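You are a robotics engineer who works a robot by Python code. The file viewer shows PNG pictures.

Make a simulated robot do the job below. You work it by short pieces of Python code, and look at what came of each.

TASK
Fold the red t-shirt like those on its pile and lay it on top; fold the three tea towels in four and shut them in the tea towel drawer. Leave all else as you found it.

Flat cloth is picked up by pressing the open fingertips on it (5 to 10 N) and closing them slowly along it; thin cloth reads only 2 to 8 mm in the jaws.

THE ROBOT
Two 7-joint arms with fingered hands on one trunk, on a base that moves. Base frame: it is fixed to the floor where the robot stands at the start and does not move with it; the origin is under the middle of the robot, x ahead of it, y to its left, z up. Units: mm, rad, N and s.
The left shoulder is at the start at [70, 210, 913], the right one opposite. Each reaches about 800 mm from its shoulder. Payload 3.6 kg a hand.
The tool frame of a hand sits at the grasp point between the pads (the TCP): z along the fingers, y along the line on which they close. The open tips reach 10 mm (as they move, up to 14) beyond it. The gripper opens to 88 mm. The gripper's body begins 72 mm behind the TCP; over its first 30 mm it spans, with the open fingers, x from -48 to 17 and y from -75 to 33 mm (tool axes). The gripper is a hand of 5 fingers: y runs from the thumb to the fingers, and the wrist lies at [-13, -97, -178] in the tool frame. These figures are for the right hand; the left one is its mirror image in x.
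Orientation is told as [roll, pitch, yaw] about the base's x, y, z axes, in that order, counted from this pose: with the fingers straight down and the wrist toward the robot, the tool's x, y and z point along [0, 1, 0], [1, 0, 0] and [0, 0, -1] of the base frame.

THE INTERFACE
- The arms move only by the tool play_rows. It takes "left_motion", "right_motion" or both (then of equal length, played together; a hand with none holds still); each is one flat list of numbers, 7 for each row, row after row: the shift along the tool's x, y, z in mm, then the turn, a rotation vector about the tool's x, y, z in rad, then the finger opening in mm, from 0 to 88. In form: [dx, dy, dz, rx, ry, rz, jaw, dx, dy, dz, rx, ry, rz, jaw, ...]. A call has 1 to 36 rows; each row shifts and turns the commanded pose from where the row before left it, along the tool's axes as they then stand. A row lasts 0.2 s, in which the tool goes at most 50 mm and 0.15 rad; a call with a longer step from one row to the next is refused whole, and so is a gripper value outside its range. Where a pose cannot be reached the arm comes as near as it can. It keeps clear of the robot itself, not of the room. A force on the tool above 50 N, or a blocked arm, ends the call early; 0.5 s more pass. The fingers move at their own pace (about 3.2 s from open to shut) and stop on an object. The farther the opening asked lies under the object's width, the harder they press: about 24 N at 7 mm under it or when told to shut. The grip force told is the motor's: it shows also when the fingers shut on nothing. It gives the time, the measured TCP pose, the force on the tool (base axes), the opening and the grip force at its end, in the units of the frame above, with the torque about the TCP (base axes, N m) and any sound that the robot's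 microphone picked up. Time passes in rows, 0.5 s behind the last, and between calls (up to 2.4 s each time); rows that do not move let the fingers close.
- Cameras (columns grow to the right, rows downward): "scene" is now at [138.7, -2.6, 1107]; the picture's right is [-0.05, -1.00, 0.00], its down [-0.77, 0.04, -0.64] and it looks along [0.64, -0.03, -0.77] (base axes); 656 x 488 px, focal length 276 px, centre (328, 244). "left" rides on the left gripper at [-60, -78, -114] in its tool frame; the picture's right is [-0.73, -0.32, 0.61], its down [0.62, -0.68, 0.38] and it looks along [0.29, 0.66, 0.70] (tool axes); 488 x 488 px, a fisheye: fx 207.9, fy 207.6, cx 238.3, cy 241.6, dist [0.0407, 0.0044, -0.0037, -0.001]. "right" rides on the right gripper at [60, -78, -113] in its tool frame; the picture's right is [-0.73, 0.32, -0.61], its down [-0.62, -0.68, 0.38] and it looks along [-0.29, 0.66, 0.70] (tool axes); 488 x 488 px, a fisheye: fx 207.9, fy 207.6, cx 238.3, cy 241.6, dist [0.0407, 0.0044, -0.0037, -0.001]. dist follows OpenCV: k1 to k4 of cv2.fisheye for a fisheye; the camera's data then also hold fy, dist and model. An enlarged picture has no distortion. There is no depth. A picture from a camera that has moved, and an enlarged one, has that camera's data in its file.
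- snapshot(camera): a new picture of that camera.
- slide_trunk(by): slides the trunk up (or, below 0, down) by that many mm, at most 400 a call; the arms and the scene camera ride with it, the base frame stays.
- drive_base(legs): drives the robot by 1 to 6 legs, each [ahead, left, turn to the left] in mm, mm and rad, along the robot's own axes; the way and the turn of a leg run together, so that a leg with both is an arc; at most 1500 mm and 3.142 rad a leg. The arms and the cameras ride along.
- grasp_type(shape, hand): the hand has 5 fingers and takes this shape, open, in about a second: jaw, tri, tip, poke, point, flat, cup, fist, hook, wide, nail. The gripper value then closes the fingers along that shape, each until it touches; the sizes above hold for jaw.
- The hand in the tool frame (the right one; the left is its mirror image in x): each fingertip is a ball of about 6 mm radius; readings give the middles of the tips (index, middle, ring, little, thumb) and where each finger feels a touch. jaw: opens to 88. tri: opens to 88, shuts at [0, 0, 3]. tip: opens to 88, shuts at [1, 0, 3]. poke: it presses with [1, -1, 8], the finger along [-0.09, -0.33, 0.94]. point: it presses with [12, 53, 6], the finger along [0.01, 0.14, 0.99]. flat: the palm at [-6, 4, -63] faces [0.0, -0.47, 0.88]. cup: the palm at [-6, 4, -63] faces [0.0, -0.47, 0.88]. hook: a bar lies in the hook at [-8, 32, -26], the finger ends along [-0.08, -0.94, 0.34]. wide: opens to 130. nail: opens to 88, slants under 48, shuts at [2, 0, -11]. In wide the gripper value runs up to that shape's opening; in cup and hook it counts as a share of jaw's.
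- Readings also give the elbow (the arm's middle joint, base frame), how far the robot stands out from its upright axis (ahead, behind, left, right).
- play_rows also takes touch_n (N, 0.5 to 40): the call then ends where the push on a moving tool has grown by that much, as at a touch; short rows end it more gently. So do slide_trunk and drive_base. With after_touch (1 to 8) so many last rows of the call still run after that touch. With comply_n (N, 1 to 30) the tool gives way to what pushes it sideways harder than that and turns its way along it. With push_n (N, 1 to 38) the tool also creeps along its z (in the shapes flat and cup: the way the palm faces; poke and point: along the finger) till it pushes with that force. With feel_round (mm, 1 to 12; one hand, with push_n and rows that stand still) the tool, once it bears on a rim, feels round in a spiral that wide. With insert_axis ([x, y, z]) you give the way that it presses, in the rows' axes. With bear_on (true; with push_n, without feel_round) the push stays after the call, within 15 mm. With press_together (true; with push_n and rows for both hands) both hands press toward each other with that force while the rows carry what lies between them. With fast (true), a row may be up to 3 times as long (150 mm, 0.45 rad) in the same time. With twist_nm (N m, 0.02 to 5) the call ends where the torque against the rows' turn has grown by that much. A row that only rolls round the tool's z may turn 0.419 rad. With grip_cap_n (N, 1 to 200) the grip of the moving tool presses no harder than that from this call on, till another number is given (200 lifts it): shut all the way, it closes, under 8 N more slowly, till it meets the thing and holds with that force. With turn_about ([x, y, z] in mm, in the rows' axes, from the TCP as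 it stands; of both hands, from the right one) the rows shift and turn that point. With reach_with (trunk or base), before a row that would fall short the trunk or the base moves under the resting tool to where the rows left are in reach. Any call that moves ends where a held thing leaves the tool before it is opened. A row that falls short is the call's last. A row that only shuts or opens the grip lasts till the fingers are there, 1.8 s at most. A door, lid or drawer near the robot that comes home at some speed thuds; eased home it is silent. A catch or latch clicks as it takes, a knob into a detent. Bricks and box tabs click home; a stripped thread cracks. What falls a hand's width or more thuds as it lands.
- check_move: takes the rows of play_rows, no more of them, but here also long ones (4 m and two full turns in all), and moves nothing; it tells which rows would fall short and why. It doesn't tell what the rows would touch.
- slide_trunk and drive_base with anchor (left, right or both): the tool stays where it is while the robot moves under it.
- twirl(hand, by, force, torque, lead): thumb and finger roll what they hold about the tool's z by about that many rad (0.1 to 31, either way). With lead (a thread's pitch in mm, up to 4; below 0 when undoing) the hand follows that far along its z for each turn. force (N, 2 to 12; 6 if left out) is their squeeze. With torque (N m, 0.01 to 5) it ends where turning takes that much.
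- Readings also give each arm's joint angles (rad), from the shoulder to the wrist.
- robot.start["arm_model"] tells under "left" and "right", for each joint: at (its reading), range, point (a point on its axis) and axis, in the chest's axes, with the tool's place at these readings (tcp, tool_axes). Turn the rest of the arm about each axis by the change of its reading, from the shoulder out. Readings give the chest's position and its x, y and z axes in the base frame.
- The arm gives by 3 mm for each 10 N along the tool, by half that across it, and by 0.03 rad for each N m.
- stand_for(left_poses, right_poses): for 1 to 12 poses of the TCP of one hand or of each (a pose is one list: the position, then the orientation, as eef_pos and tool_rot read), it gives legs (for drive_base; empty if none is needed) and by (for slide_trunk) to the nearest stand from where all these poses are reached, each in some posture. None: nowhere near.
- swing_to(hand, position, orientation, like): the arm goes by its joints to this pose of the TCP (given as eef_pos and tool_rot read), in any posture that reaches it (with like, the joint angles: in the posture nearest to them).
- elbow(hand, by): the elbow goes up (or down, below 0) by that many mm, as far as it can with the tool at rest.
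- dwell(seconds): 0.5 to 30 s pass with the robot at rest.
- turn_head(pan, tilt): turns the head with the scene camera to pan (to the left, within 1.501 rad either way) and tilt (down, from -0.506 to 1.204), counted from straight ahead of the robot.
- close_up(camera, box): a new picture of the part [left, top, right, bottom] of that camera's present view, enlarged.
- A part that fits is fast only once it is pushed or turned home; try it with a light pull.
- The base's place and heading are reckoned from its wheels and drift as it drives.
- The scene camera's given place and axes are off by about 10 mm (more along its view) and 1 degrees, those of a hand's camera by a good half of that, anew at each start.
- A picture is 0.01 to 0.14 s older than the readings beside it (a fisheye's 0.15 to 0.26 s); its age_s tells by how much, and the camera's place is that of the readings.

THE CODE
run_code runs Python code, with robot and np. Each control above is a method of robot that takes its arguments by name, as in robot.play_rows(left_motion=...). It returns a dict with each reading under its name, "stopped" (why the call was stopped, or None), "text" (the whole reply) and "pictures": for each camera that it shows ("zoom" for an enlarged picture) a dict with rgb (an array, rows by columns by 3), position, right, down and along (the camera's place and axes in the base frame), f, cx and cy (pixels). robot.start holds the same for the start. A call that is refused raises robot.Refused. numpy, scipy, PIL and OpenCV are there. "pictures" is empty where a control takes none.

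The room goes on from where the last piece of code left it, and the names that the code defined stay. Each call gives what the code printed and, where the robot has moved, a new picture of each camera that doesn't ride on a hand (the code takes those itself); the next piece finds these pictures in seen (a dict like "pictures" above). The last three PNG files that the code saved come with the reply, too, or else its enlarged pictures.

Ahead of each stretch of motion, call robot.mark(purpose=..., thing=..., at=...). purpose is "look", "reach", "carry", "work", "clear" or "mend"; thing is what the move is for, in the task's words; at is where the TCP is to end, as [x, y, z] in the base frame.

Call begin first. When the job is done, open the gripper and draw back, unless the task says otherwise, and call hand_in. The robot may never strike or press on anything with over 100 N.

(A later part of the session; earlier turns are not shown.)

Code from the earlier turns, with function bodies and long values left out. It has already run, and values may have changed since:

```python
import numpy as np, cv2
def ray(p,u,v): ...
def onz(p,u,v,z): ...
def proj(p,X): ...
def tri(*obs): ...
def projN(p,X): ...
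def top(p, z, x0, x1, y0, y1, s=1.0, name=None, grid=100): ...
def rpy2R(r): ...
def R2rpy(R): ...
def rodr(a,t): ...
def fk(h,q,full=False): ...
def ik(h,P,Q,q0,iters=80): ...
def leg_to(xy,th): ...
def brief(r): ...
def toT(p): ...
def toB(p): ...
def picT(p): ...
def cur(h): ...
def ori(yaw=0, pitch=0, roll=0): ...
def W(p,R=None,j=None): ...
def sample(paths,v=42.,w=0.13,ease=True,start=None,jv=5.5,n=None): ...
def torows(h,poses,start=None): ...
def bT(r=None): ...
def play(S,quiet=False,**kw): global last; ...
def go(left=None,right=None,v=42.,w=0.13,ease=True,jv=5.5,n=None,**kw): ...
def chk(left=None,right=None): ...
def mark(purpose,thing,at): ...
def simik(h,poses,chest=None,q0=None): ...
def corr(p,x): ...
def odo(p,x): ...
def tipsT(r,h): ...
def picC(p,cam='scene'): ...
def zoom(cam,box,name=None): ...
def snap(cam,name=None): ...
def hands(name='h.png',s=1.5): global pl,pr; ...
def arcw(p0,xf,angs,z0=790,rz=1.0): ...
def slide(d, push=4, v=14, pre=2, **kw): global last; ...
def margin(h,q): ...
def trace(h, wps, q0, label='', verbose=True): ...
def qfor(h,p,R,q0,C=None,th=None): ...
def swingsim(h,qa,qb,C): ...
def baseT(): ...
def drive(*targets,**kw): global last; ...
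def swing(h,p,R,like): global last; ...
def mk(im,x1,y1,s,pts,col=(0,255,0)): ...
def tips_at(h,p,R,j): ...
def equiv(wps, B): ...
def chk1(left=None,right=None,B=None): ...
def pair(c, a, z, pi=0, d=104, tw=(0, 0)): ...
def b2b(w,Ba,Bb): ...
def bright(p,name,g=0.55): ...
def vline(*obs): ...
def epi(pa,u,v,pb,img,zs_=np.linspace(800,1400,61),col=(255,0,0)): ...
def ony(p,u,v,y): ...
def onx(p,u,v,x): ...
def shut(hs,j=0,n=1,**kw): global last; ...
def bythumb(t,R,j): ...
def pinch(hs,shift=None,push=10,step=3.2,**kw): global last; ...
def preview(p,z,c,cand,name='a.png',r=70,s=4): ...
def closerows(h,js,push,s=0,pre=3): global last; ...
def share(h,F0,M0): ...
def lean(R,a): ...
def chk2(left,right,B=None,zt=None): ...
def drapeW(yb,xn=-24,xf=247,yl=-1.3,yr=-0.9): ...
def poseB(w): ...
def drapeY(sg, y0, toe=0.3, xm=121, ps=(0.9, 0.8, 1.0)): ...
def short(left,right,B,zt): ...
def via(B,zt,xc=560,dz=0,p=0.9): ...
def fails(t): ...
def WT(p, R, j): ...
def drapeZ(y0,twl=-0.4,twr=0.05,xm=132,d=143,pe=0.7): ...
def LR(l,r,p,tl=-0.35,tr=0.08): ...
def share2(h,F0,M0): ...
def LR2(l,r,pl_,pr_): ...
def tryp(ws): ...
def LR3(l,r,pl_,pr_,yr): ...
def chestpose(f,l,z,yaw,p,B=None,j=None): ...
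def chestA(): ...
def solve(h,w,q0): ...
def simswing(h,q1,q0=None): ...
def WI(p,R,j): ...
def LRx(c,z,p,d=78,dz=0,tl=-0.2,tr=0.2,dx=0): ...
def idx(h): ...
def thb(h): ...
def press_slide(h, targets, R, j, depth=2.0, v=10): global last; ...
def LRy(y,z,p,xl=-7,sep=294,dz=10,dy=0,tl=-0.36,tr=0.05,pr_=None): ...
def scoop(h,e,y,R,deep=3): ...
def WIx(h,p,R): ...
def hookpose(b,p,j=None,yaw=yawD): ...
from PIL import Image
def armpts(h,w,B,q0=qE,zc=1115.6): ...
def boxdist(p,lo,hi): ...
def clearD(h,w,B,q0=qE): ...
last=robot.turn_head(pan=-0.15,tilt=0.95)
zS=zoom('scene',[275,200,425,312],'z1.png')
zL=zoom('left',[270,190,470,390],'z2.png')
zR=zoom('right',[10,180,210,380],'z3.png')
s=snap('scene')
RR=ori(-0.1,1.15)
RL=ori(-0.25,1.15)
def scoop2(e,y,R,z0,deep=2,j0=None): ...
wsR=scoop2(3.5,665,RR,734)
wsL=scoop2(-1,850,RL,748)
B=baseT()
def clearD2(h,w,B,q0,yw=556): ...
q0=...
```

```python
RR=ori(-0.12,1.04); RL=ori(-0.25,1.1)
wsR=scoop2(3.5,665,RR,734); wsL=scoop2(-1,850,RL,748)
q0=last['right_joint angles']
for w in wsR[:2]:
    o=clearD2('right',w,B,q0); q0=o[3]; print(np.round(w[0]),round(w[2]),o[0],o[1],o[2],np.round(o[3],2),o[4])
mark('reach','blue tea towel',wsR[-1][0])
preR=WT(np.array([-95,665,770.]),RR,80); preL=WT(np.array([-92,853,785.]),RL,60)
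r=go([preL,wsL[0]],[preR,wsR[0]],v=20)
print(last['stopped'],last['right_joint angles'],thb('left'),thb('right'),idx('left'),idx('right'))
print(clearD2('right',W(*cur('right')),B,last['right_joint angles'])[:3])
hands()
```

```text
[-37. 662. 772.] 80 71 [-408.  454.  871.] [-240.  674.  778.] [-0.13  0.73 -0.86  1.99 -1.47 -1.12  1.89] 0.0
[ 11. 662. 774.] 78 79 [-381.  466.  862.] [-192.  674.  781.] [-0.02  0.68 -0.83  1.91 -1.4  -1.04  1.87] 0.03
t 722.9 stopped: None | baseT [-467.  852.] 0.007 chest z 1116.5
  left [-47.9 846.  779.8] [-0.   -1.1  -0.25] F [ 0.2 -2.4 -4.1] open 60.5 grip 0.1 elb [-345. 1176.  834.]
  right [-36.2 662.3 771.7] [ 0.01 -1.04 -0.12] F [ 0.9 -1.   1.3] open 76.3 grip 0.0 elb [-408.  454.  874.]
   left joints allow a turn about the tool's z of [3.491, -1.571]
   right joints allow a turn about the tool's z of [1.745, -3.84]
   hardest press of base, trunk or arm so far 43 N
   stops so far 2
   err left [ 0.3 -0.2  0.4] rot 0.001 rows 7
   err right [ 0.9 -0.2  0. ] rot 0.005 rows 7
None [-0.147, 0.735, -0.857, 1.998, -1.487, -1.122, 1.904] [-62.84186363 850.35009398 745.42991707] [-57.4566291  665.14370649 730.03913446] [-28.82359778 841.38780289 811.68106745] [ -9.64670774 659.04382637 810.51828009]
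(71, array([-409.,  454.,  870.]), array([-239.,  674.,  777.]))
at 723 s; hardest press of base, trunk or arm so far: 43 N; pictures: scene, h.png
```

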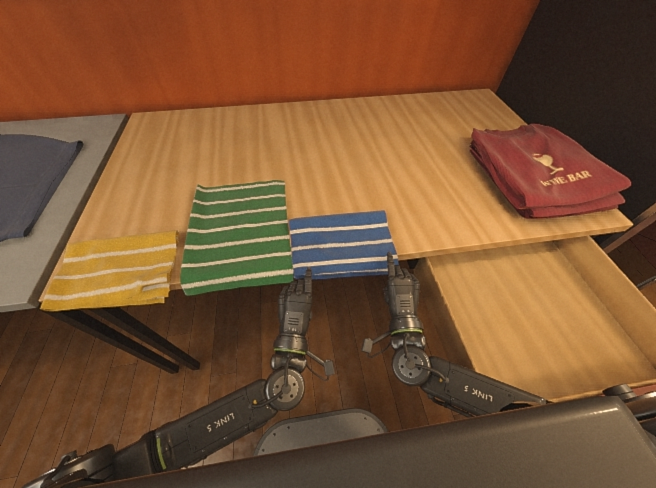

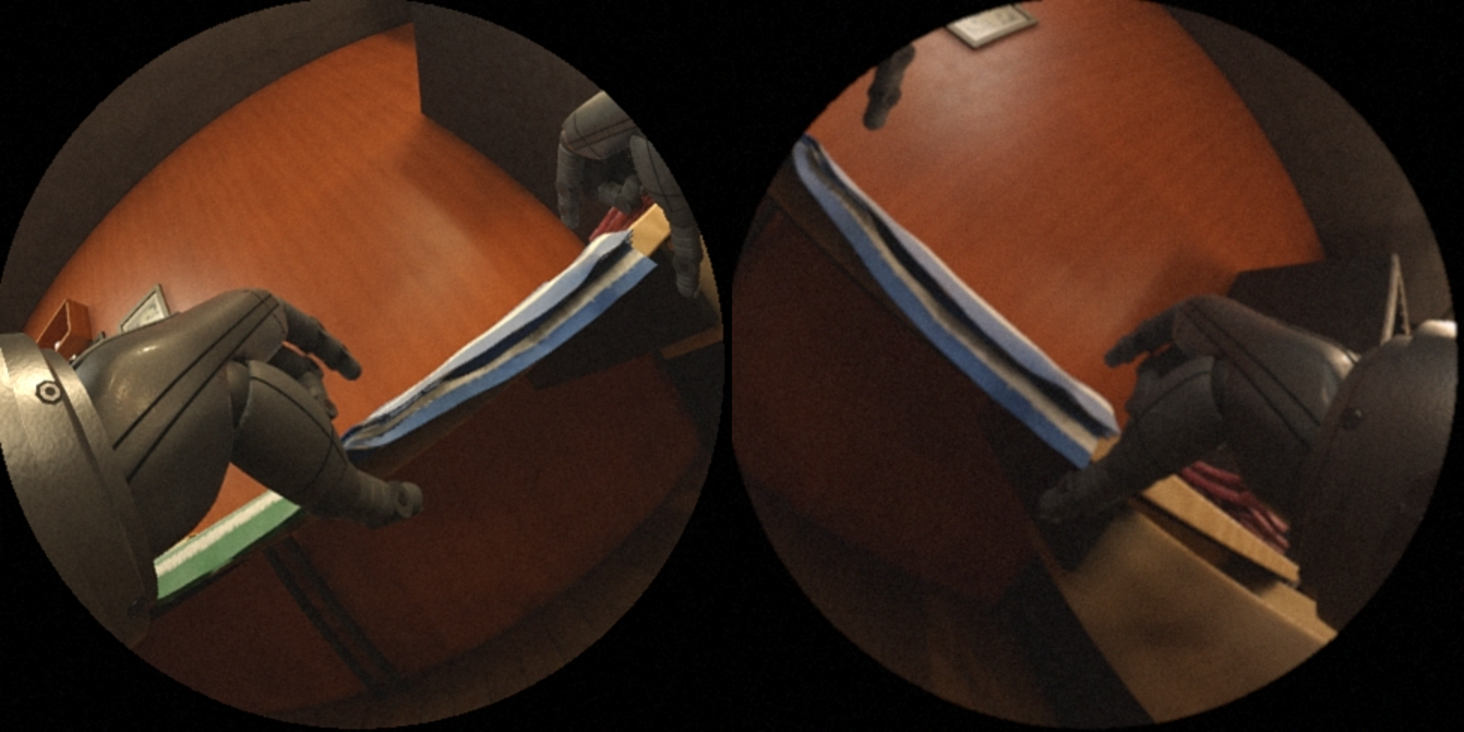

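```python
r=go(wsL[1:-1],wsR[1:-1],v=12)
print(last['stopped'],thb('left'),thb('right'),idx('left'),idx('right'))
hands()
zS=zoom('scene',[275,200,425,312],'z1.png')
```

```text
t 726.8 stopped: None | baseT [-467.  852.] 0.007 chest z 1116.7
  left [  5.6 849.1 808.1] [-0.   -1.1  -0.25] F [ 0.  -2.8 -4.4] open 22.0 grip 0.1 elb [-314. 1174.  840.]
  right [ 11.7 663.2 808. ] [-0.01 -1.03 -0.11] F [ 0.5 -1.3  0.4] open 20.6 grip 0.0 elb [-379.  457.  872.]
   left joints allow a turn about the tool's z of [3.665, -1.571]
   right joints allow a turn about the tool's z of [1.571, -4.014]
   hardest press of base, trunk or arm so far 43 N
   stops so far 2
   err left [-0.9  0.6 -0.1] rot 0.001 rows 16
   err right [-0.7 -1.  -0.3] rot 0.009 rows 16
None [ -0.29033606 850.44324688 792.22230567] [  5.45958118 664.01499089 791.15841399] [ 15.10100766 847.35276828 820.59774364] [ 22.3942644  661.56424907 821.01290056]
at 727 s; hardest press of base, trunk or arm so far: 43 N; pictures: scene, h.png, z1.png
```

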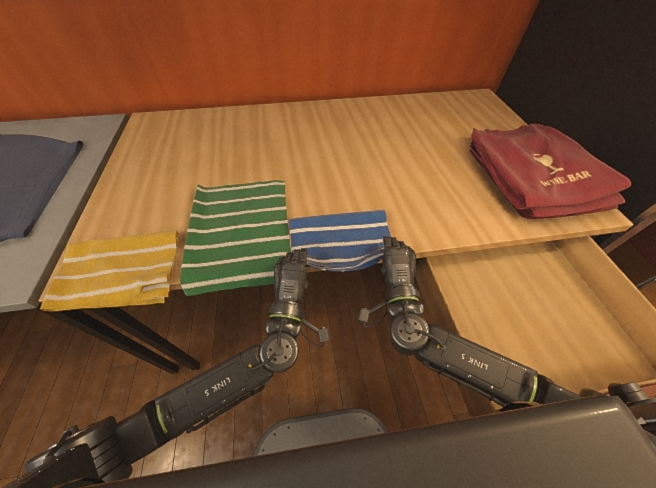

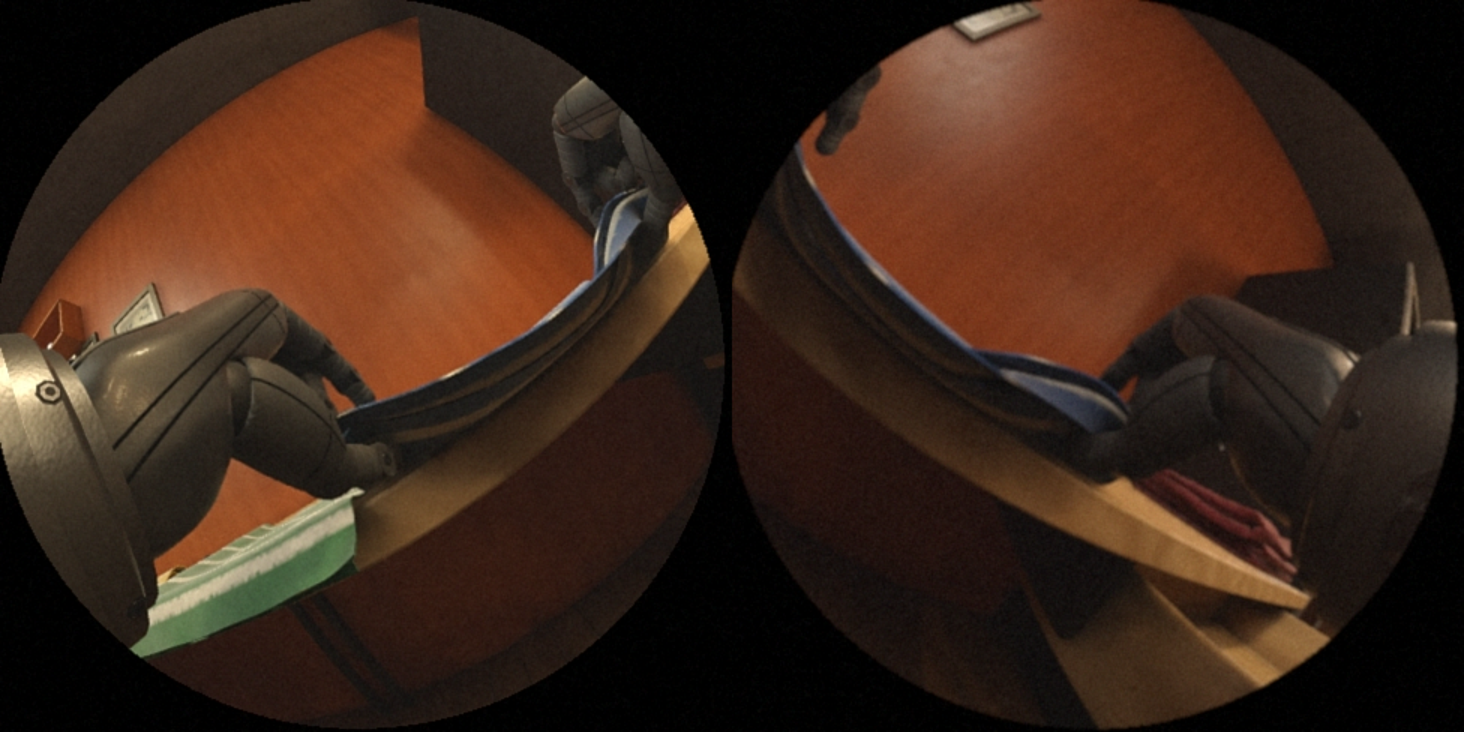

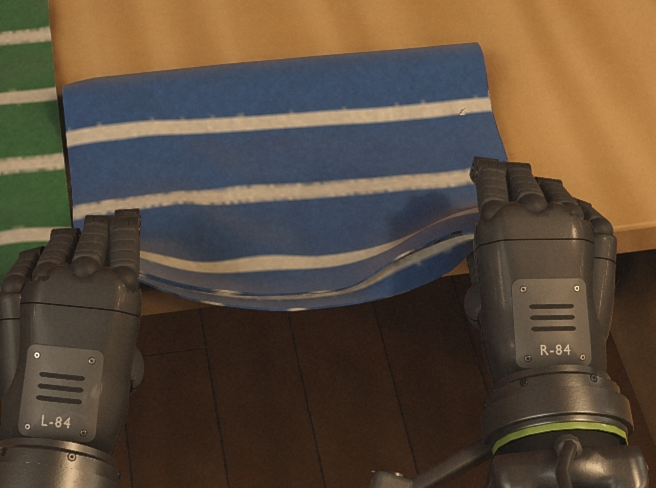

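```python
r=go(wsL[-1:],wsR[-1:],v=12,quiet=True)
r=go(wsL[-1:],wsR[-1:],n=2)
print(last['stopped'],last['left_fingertips'],last['right_fingertips'])
hands()
zS=zoom('scene',[275,200,425,312],'z1.png')
```

```text
t 729.9 stopped: None | baseT [-467.  852.] 0.007 chest z 1116.7
  left [  1.7 850.2 799. ] [-0.   -1.1  -0.25] F [ 0.6 -2.5 -4.6] open 6.3 grip 23.9 elb [-317. 1174.  840.]
  right [  6.8 664.8 799.1] [ 0.01 -1.04 -0.13] F [ 0.8 -1.7  0.9] open 0.0 grip 23.6 elb [-383.  460.  870.]
   left joints allow a turn about the tool's z of [3.665, -1.571]
   right joints allow a turn about the tool's z of [1.745, -4.014]
   hardest press of base, trunk or arm so far 43 N
   stops so far 2
   err left [-0.3  0.4  0.2] rot 0.001 rows 2
   err right [ 0.  -0.1  0.4] rot 0.005 rows 2
None [[-0.8, 7.6, 2.2], [7.2, -1.8, -49.0], [20.6, -3.5, -55.2], [30.9, -3.5, -59.1], [-0.5, -6.2, 2.3]] [[1.2, 7.3, 3.9], [-7.1, 0.5, -43.6], [-21.2, -6.4, -52.9], [-29.7, -5.8, -58.4], [0.5, -6.2, 3.6]]
at 730 s; hardest press of base, trunk or arm so far: 43 N; pictures: scene, h.png, z1.png
```

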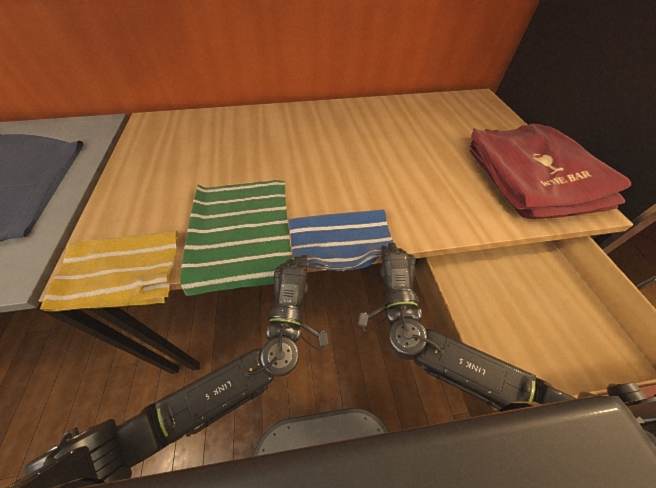

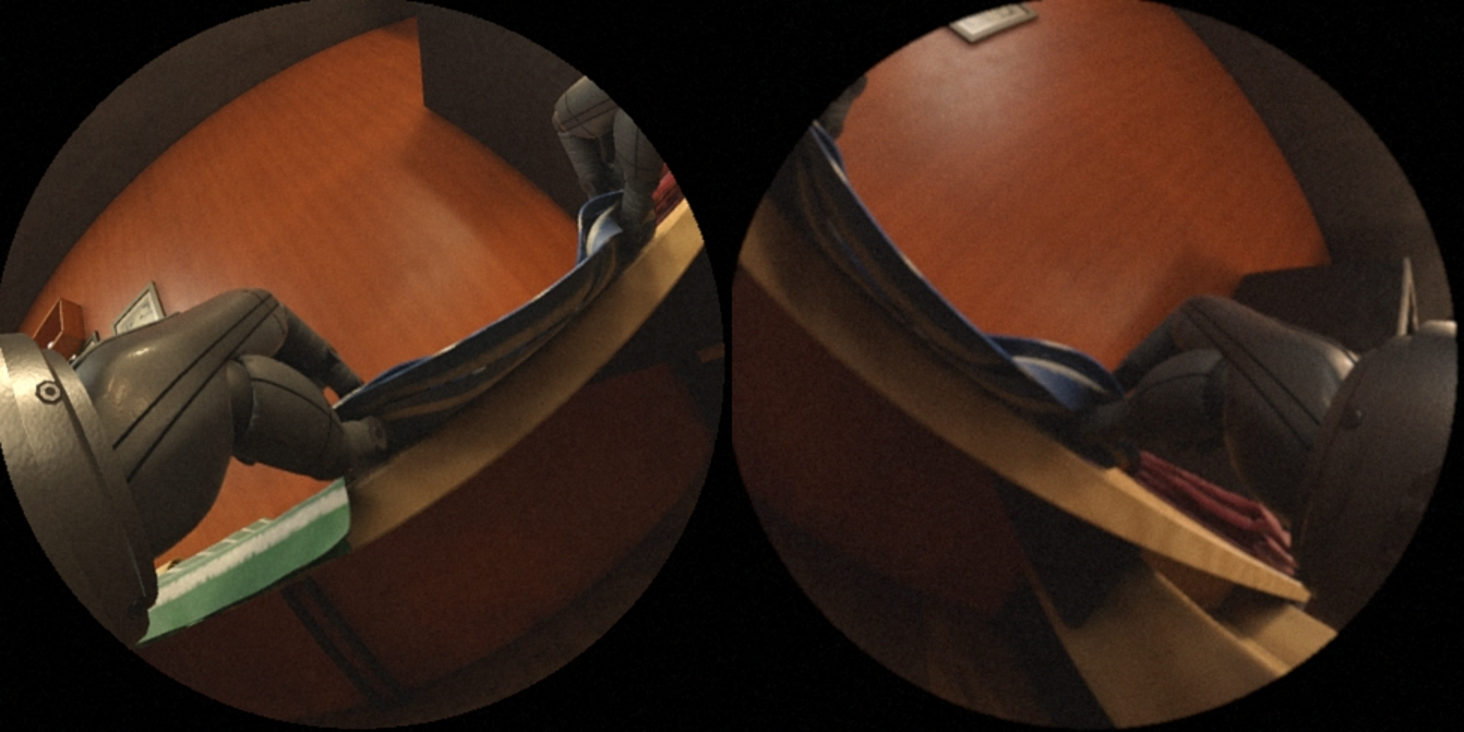

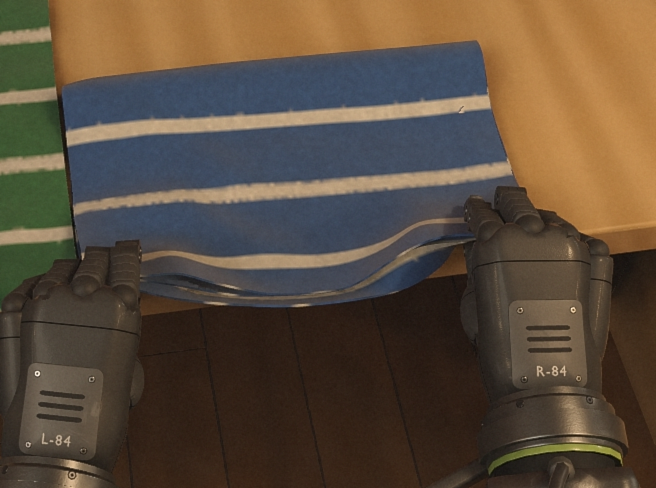

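```python
def LRp(x,yc,z,p,sep=187,tl=-0.25,tr=-0.12,dx=-4,j=None):
    return (W((x+dx/2,yc+sep/2,z),ori(tl,p),j),W((x-dx/2,yc-sep/2,z),ori(tr,p),j))
ws=[LRp(10,752,835,1.02),LRp(45,742,900,0.95,sep=189),LRp(60,738,950,0.9,sep=189)]
print(tryp(ws))
mark('carry','blue tea towel',(60,645,950))
r=go([w[0] for w in ws],[w[1] for w in ws],v=22)
hands()
zS=zoom('scene',[250,140,450,290],'z1.png')
```

```text
[]
t 732.7 stopped: None | baseT [-467.  852.] 0.007 chest z 1115.9
  left [ 58.  831.6 949.3] [ 0.   -0.9  -0.25] F [ 0.6 -1.7 -3.8] open 6.3 grip 24.1 elb [-226. 1147.  872.]
  right [ 61.6 644.  949.4] [ 0.01 -0.91 -0.13] F [ 1.  -1.3  0.2] open 0.0 grip 24.1 elb [-309.  428.  912.]
   left joints allow a turn about the tool's z of [1.92, -0.698]
   right joints allow a turn about the tool's z of [1.047, -4.538]
   hardest press of base, trunk or arm so far 43 N
   stops so far 2
   err left [-0.  -0.9 -0.7] rot 0.005 rows 9
   err right [-0.4  0.5 -0.6] rot 0.007 rows 9
at 734 s; hardest press of base, trunk or arm so far: 43 N; pictures: scene, h.png, z1.png
```

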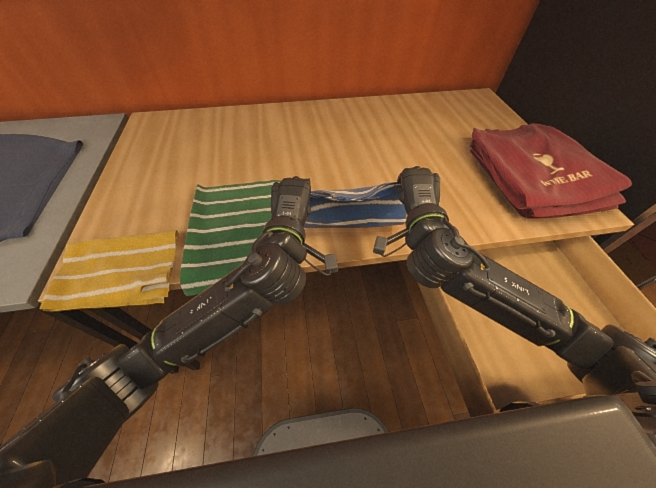

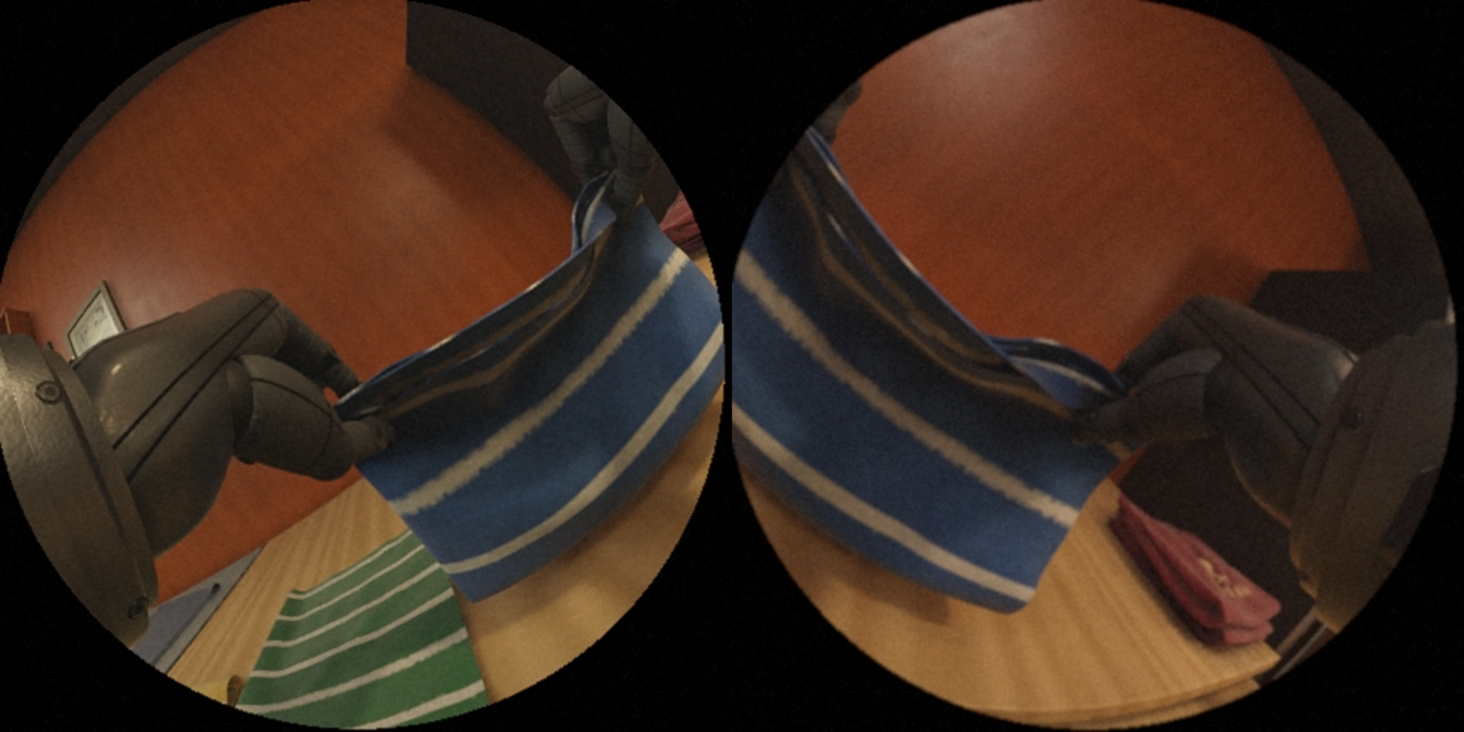

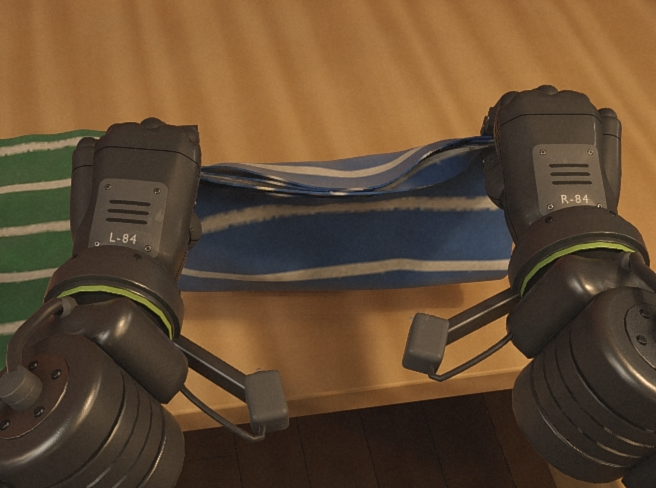

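```python
pl_=snap('left'); pr_=snap('right')
print([np.round(onx(pl_,470/1.5,600/1.5,x)) for x in (60,75)],[np.round(onx(pr_,1022/1.5-488,610/1.5,x)) for x in (60,75)])
print([np.round(onx(zS,330,288,x)) for x in (60,75)])
mark('carry','blue tea towel',(-95,230,950))
r=drive((-610,740,0.01),(-625,425,0.02))
print(last['stopped'],baseT())
s=snap('scene','s.png')
top(s,748,-420,100,0,700,s=1.2,name='t.png',grid=50)
hands()
```

```text
[array([ 60., 853., 837.]), array([ 75., 857., 824.])] [array([ 60., 592., 822.]), array([ 75., 577., 807.])]
[array([ 60., 736., 827.]), array([ 75., 732., 808.])]
t 737.9 stopped: None | baseT [-618.  437.] 0.016 chest z 1115.9
  left [-97.9 421.  949.7] [ 0.01 -0.9  -0.24] F [ 0.2 -2.2 -3.5] open 6.3 grip 23.9 elb [-385.  734.  872.]
  right [-91.8 233.1 949.3] [ 0.   -0.9  -0.11] F [ 1.1 -1.2  0.3] open 0.0 grip 23.8 elb [-459.   14.  913.]
   hardest press of base, trunk or arm so far 43 N
   stops so far 2
None [-617.83300898  436.70532744    0.016     ]
at 739 s; hardest press of base, trunk or arm so far: 43 N; pictures: scene, s.png, t.png, h.png
```

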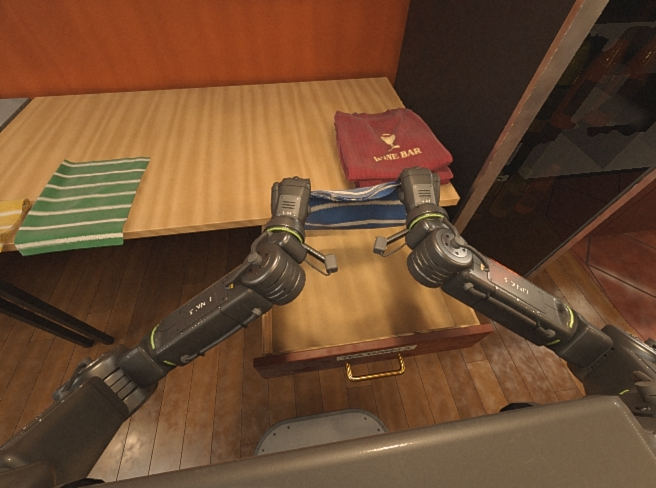

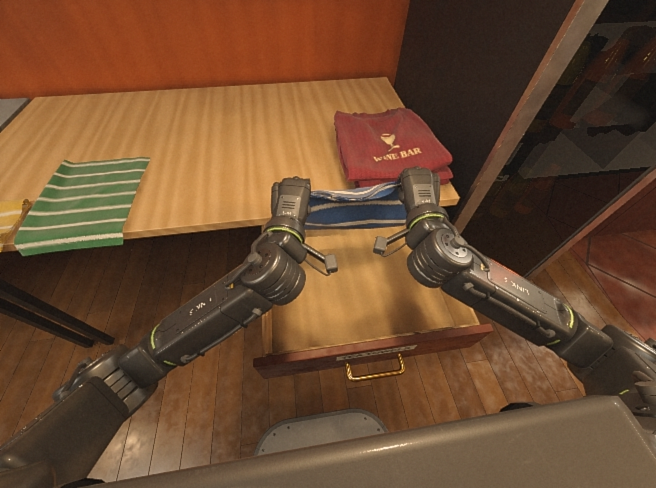

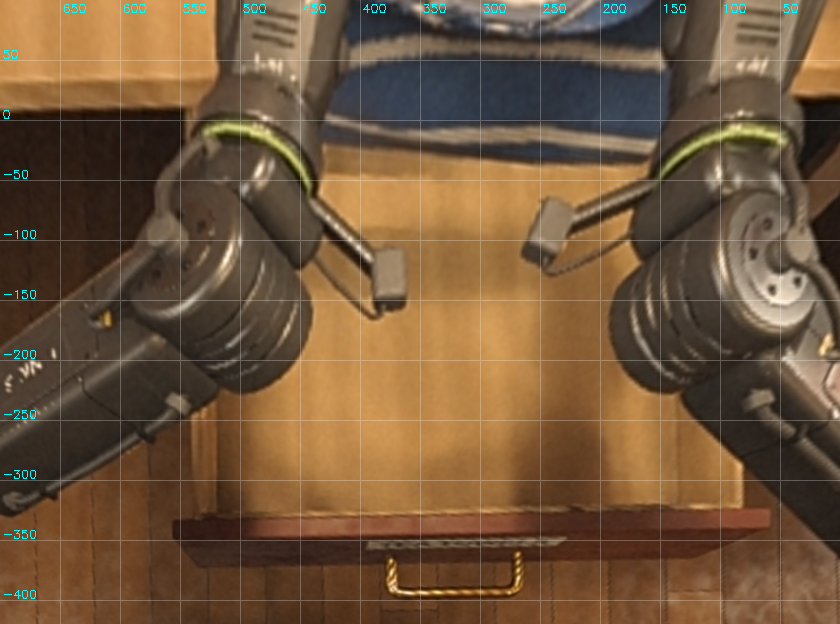

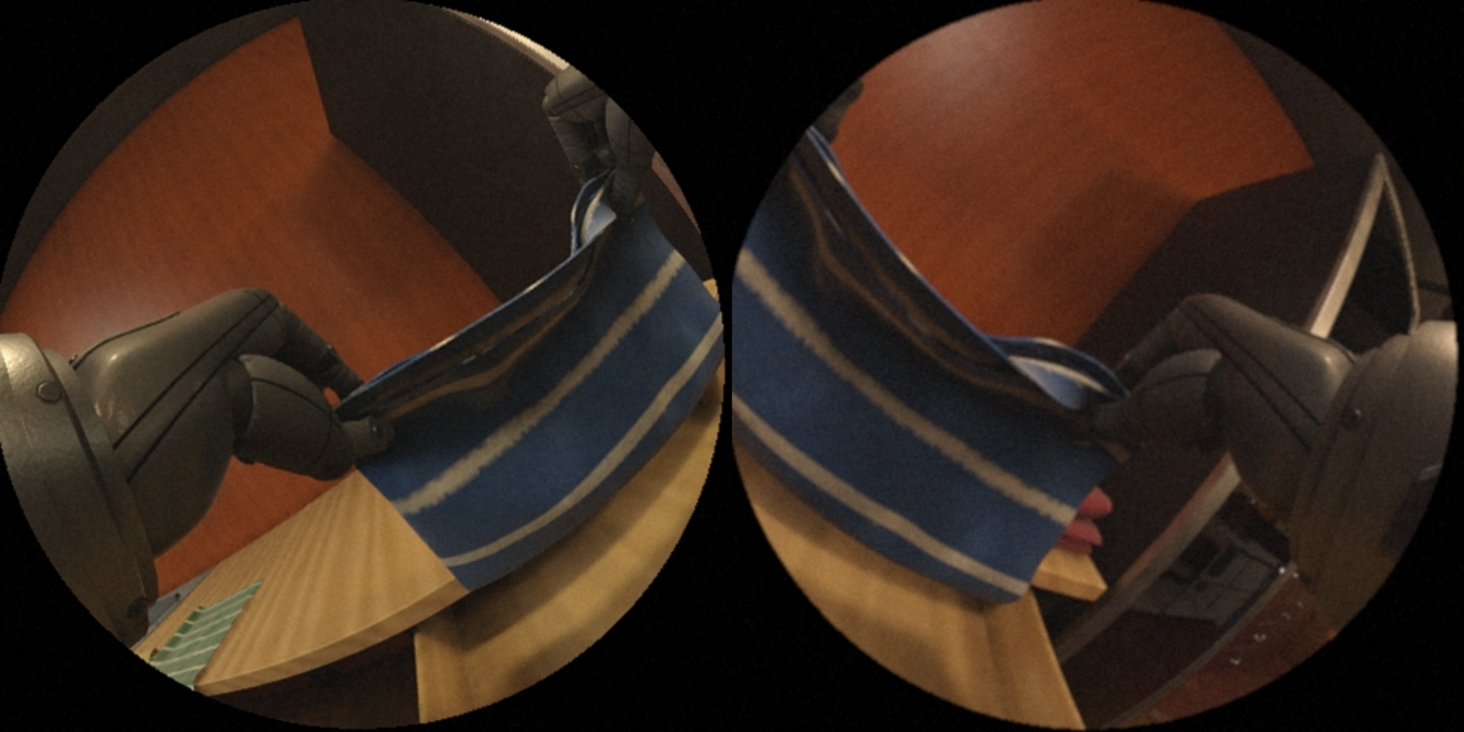

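```python
zS=zoom('scene',[400,270,520,360],'z1.png')
zL=zoom('left',[250,388,350,488],'z2.png')
zR=zoom('right',[140,388,240,488],'z3.png')
for n,zz in (('z1.png',zS),('z2.png',zL),('z3.png',zR)):
    g=zz['rgb'].astype(float); lo,hi=np.percentile(g,2),np.percentile(g,99.5)
    Image.fromarray(np.clip((g-lo)/(hi-lo)*255,0,255).astype(np.uint8)).save(n)
```

```text
at 739 s; hardest press of base, trunk or arm so far: 43 N; pictures: z1.png, z2.png, z3.png
```

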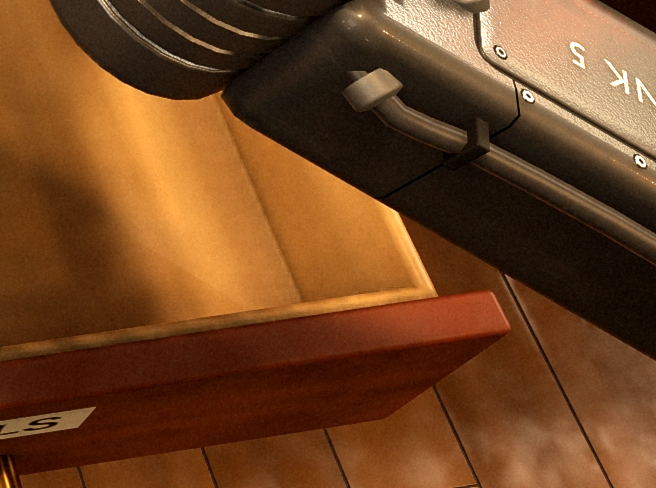

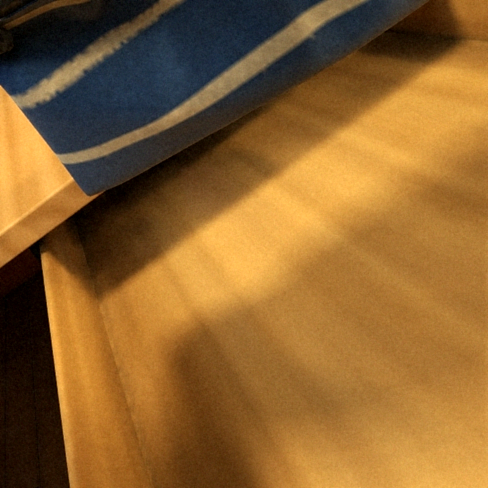

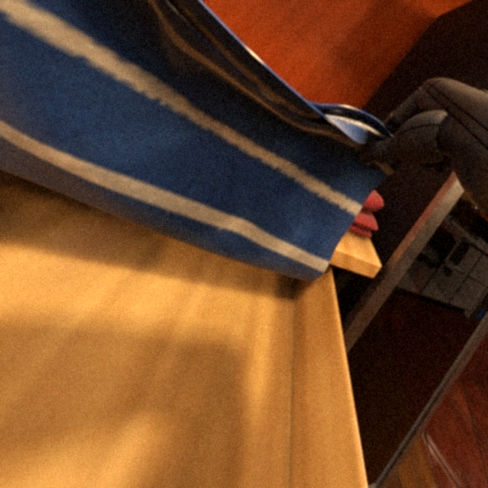

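```python
for zz in (630,640,650,660):
    print(zz,'S',np.round(onz(zS,232,135,zz)),np.round(onz(zS,300,298,zz)),'R',np.round(onz(zR,294,320,zz)),np.round(onz(zR,290,480,zz)),'Ll',np.round(onz(zL,100,310,zz)),np.round(onz(zL,147,480,zz)),'Lr',np.round(onz(zL,470,42,zz)))
for zz in (725,735,745):
    print(zz,'S',np.round(onz(zS,400,213,zz)),np.round(onz(zS,437,296,zz)),'R',np.round(onz(zR,334,290,zz)),np.round(onz(zR,367,485,zz)),'L',np.round(onz(zL,45,280,zz)),np.round(onz(zL,69,485,zz)))
```

```text
630 S [-198.   75.  630.] [-283.   74.  630.] R [ 34.  72. 630.] [-97.  69. 630.] Ll [ 42. 547. 630.] [-48. 548. 630.] Lr [ 50.  76. 630.]
640 S [-202.   80.  640.] [-286.   79.  640.] R [ 27.  79. 640.] [-101.   77.  640.] Ll [ 34. 543. 640.] [-53. 544. 640.] Lr [ 41.  86. 640.]
650 S [-206.   85.  650.] [-289.   84.  650.] R [ 19.  86. 650.] [-105.   84.  650.] Ll [ 26. 538. 650.] [-59. 539. 650.] Lr [ 33.  96. 650.]
660 S [-211.   90.  660.] [-292.   89.  660.] R [ 11.  94. 660.] [-108.   91.  660.] Ll [ 17. 534. 660.] [-65. 535. 660.] Lr [ 24. 105. 660.]
725 S [-281.   67.  725.] [-317.   67.  725.] R [  7.  68. 725.] [-143.   64.  725.] L [  3. 553. 725.] [-92. 554. 725.]
735 S [-285.   73.  735.] [-320.   73.  735.] R [ -3.  78. 735.] [-147.   75.  735.] L [ -7. 546. 735.] [-98. 547. 735.]
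745 S [-288.   79.  745.] [-323.   79.  745.] R [-13.  89. 745.] [-150.   85.  745.] L [-17. 540. 745.] [-104.  541.  745.]
at 739 s; hardest press of base, trunk or arm so far: 43 N; pictures: none, as the robot has not moved
```

```python
yc=313
KK=dict(sep=189,tl=-0.22,tr=-0.07,dx=-4)
lay=[LRp(-55,yc+4,865,0.8,**KK),LRp(-36,yc,792,0.65,**KK),LRp(-45,yc,770,0.6,**KK),LRp(-85,yc,735,0.5,**KK),LRp(-125,yc,703,0.4,**KK),LRp(-148,yc,688,0.35,**KK)]
print(tryp(lay))
B=baseT()
for h,i in (('left',0),('right',1)):
    q0=last[h+'_joint angles']
    for w in lay:
        q,e,f,C,A=armpts(h,w[i],B,q0); q0=q
        P=[C+A@p for p in f[2]]; ax=A@f[3][5]
        low=P[5][2]-52*abs(ax[2])-38*np.sqrt(1-ax[2]**2)
        print(h,np.round(q,2),round(e,1),'elb',np.round(P[3]),'wrist',np.round(P[5]),'low',round(low))
```

```text
[]
left [ 0.53  0.3  -1.04  1.85 -0.59 -0.97  1.15] 0.2 elb [-387.  716.  866.] wrist [-245.  466.  920.] low 856
left [ 0.55  0.25 -1.06  1.62 -0.51 -0.88  1.17] 0.1 elb [-382.  701.  865.] wrist [-215.  460.  875.] low 811
left [ 0.53  0.25 -1.07  1.6  -0.49 -0.89  1.17] 0.0 elb [-387.  700.  862.] wrist [-220.  459.  862.] low 798
left [ 0.46  0.27 -1.1   1.65 -0.45 -0.95  1.15] 0.0 elb [-406.  705.  851.] wrist [-250.  457.  845.] low 780
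left [ 0.4   0.28 -1.13  1.69 -0.42 -1.01  1.14] 0.0 elb [-424.  708.  843.] wrist [-279.  454.  829.] low 765
left [ 0.36  0.29 -1.15  1.71 -0.42 -1.04  1.13] 0.0 elb [-435.  710.  838.] wrist [-295.  453.  822.] low 758
right [ 0.27  0.8  -0.68  2.07 -0.53 -0.94  1.32] 0.0 elb [-459.   21.  903.] wrist [-248.  224.  919.] low 859
right [ 0.32  0.74 -0.74  1.86 -0.44 -0.85  1.31] 0.1 elb [-447.   36.  894.] wrist [-219.  219.  875.] low 813
right [ 0.3   0.74 -0.75  1.84 -0.42 -0.85  1.31] 0.0 elb [-451.   37.  892.] wrist [-224.  219.  862.] low 799
right [ 0.22  0.77 -0.77  1.89 -0.39 -0.89  1.32] 0.0 elb [-471.   28.  892.] wrist [-254.  218.  845.] low 781
right [ 0.14  0.8  -0.79  1.93 -0.36 -0.91  1.33] 0.0 elb [-489.   21.  893.] wrist [-282.  217.  829.] low 765
right [ 0.1   0.82 -0.8   1.95 -0.35 -0.93  1.34] 0.0 elb [-500.   17.  895.] wrist [-298.  217.  822.] low 758
at 739 s; hardest press of base, trunk or arm so far: 43 N; pictures: scene
```

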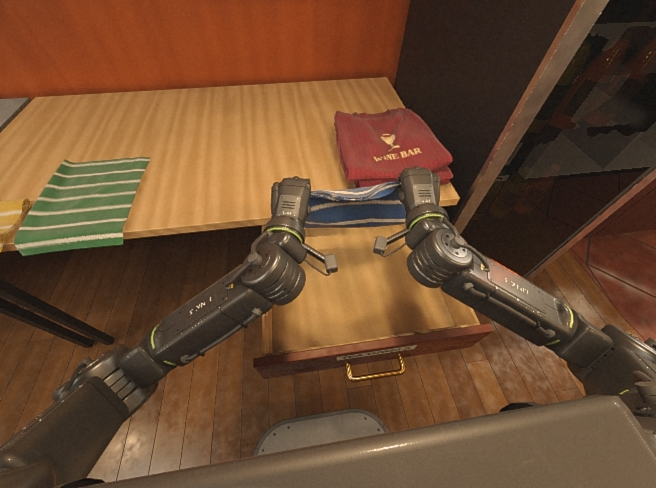

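```python
mark('carry','blue tea towel',(-148,yc-94,688))
ws=lay[:5]
r=go([w[0] for w in ws],[w[1] for w in ws],v=22)
hands()
zS=zoom('scene',[250,200,450,350],'z1.png')
```

```text
t 742.6 stopped: None | baseT [-618.  437.] 0.016 chest z 1116.0
  left [-127.5  407.9  702.9] [ 0.   -0.4  -0.22] F [ 0.8 -0.7 -1.3] open 5.6 grip 23.9 elb [-426.  709.  842.]
  right [-123.2  218.3  703.4] [-0.   -0.4  -0.07] F [ 0.3 -0.1 -0.3] open 0.0 grip 23.7 elb [-493.   23.  893.]
   left joints allow a turn about the tool's z of [1.571, -0.873]
   right joints allow a turn about the tool's z of [1.222, -1.571]
   hardest press of base, trunk or arm so far 43 N
   stops so far 2
   err left [-0.5  0.4 -0.1] rot 0.004 rows 15
   err right [-0.2 -0.2  0.4] rot 0.004 rows 15
at 743 s; hardest press of base, trunk or arm so far: 43 N; pictures: scene, h.png, z1.png
```

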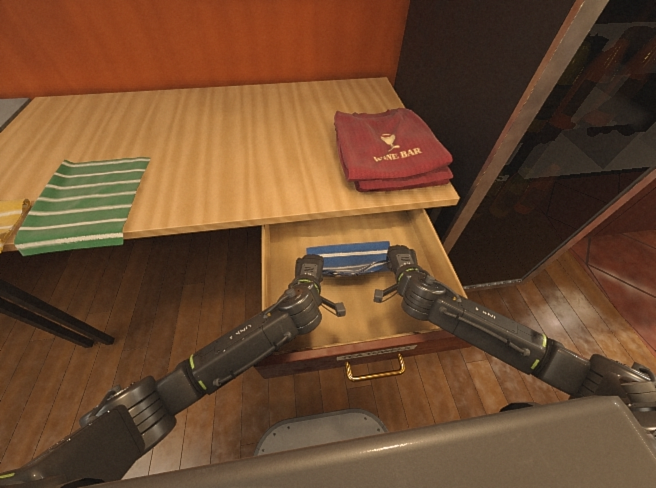

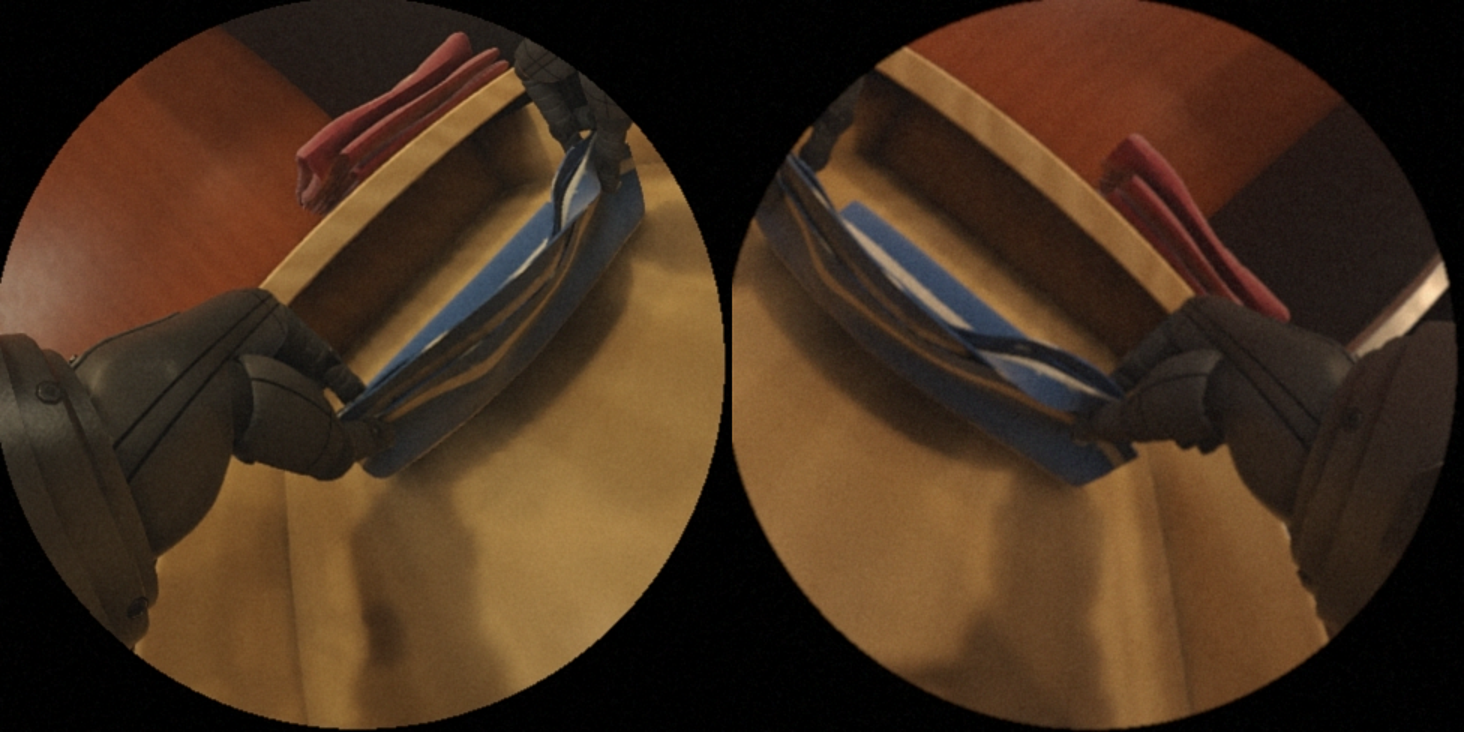

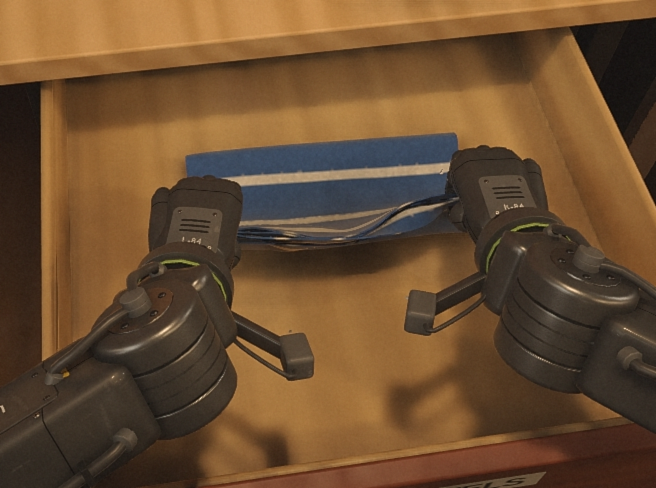

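```python
print(onz(zS,320,143,655),onz(zS,187,156,655),onz(zS,455,132,655))
w=LRp(-150,yc,686,0.34,**KK)
r=go([w[0]],[w[1]],v=12,quiet=True)
assert last['stopped'] is None
mark('clear','blue tea towel',(-185,yc-100,730))
tl_,tr_=thb('left'),thb('right'); RL,RR=w[0][1],w[1][1]
r=go([WT(tl_,RL,26)],[WT(tr_,RR,26)],v=10,n=5,quiet=True)
r=go([WT(tl_,RL,26)],[WT(tr_,RR,26)],n=2)
hands()
zS=zoom('scene',[250,200,450,350],'z1.png')
```

```text
[-14.34131424 308.1906574  655.        ] [-14.28083032 430.46820843 655.        ] [-16.89458382 181.73736569 655.        ]
t 746.1 stopped: None | baseT [-618.  437.] 0.016 chest z 1116.2
  left [-139.9  404.5  690.3] [ 0.   -0.34 -0.22] F [-0.1 -0.9 -1.1] open 26.2 grip 0.1 elb [-430.  704.  839.]
  right [-135.1  217.7  688.4] [ 0.   -0.34 -0.07] F [-0.2 -0.7 -0.1] open 26.9 grip 0.2 elb [-493.   21.  895.]
   left joints allow a turn about the tool's z of [1.571, -0.698]
   right joints allow a turn about the tool's z of [1.222, -1.396]
   hardest press of base, trunk or arm so far 43 N
   stops so far 2
   err left [-0.2  0.3  0.3] rot 0.005 rows 2
   err right [-0.  -0.1 -0.4] rot 0.006 rows 2
at 746 s; hardest press of base, trunk or arm so far: 43 N; pictures: scene, h.png, z1.png
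```

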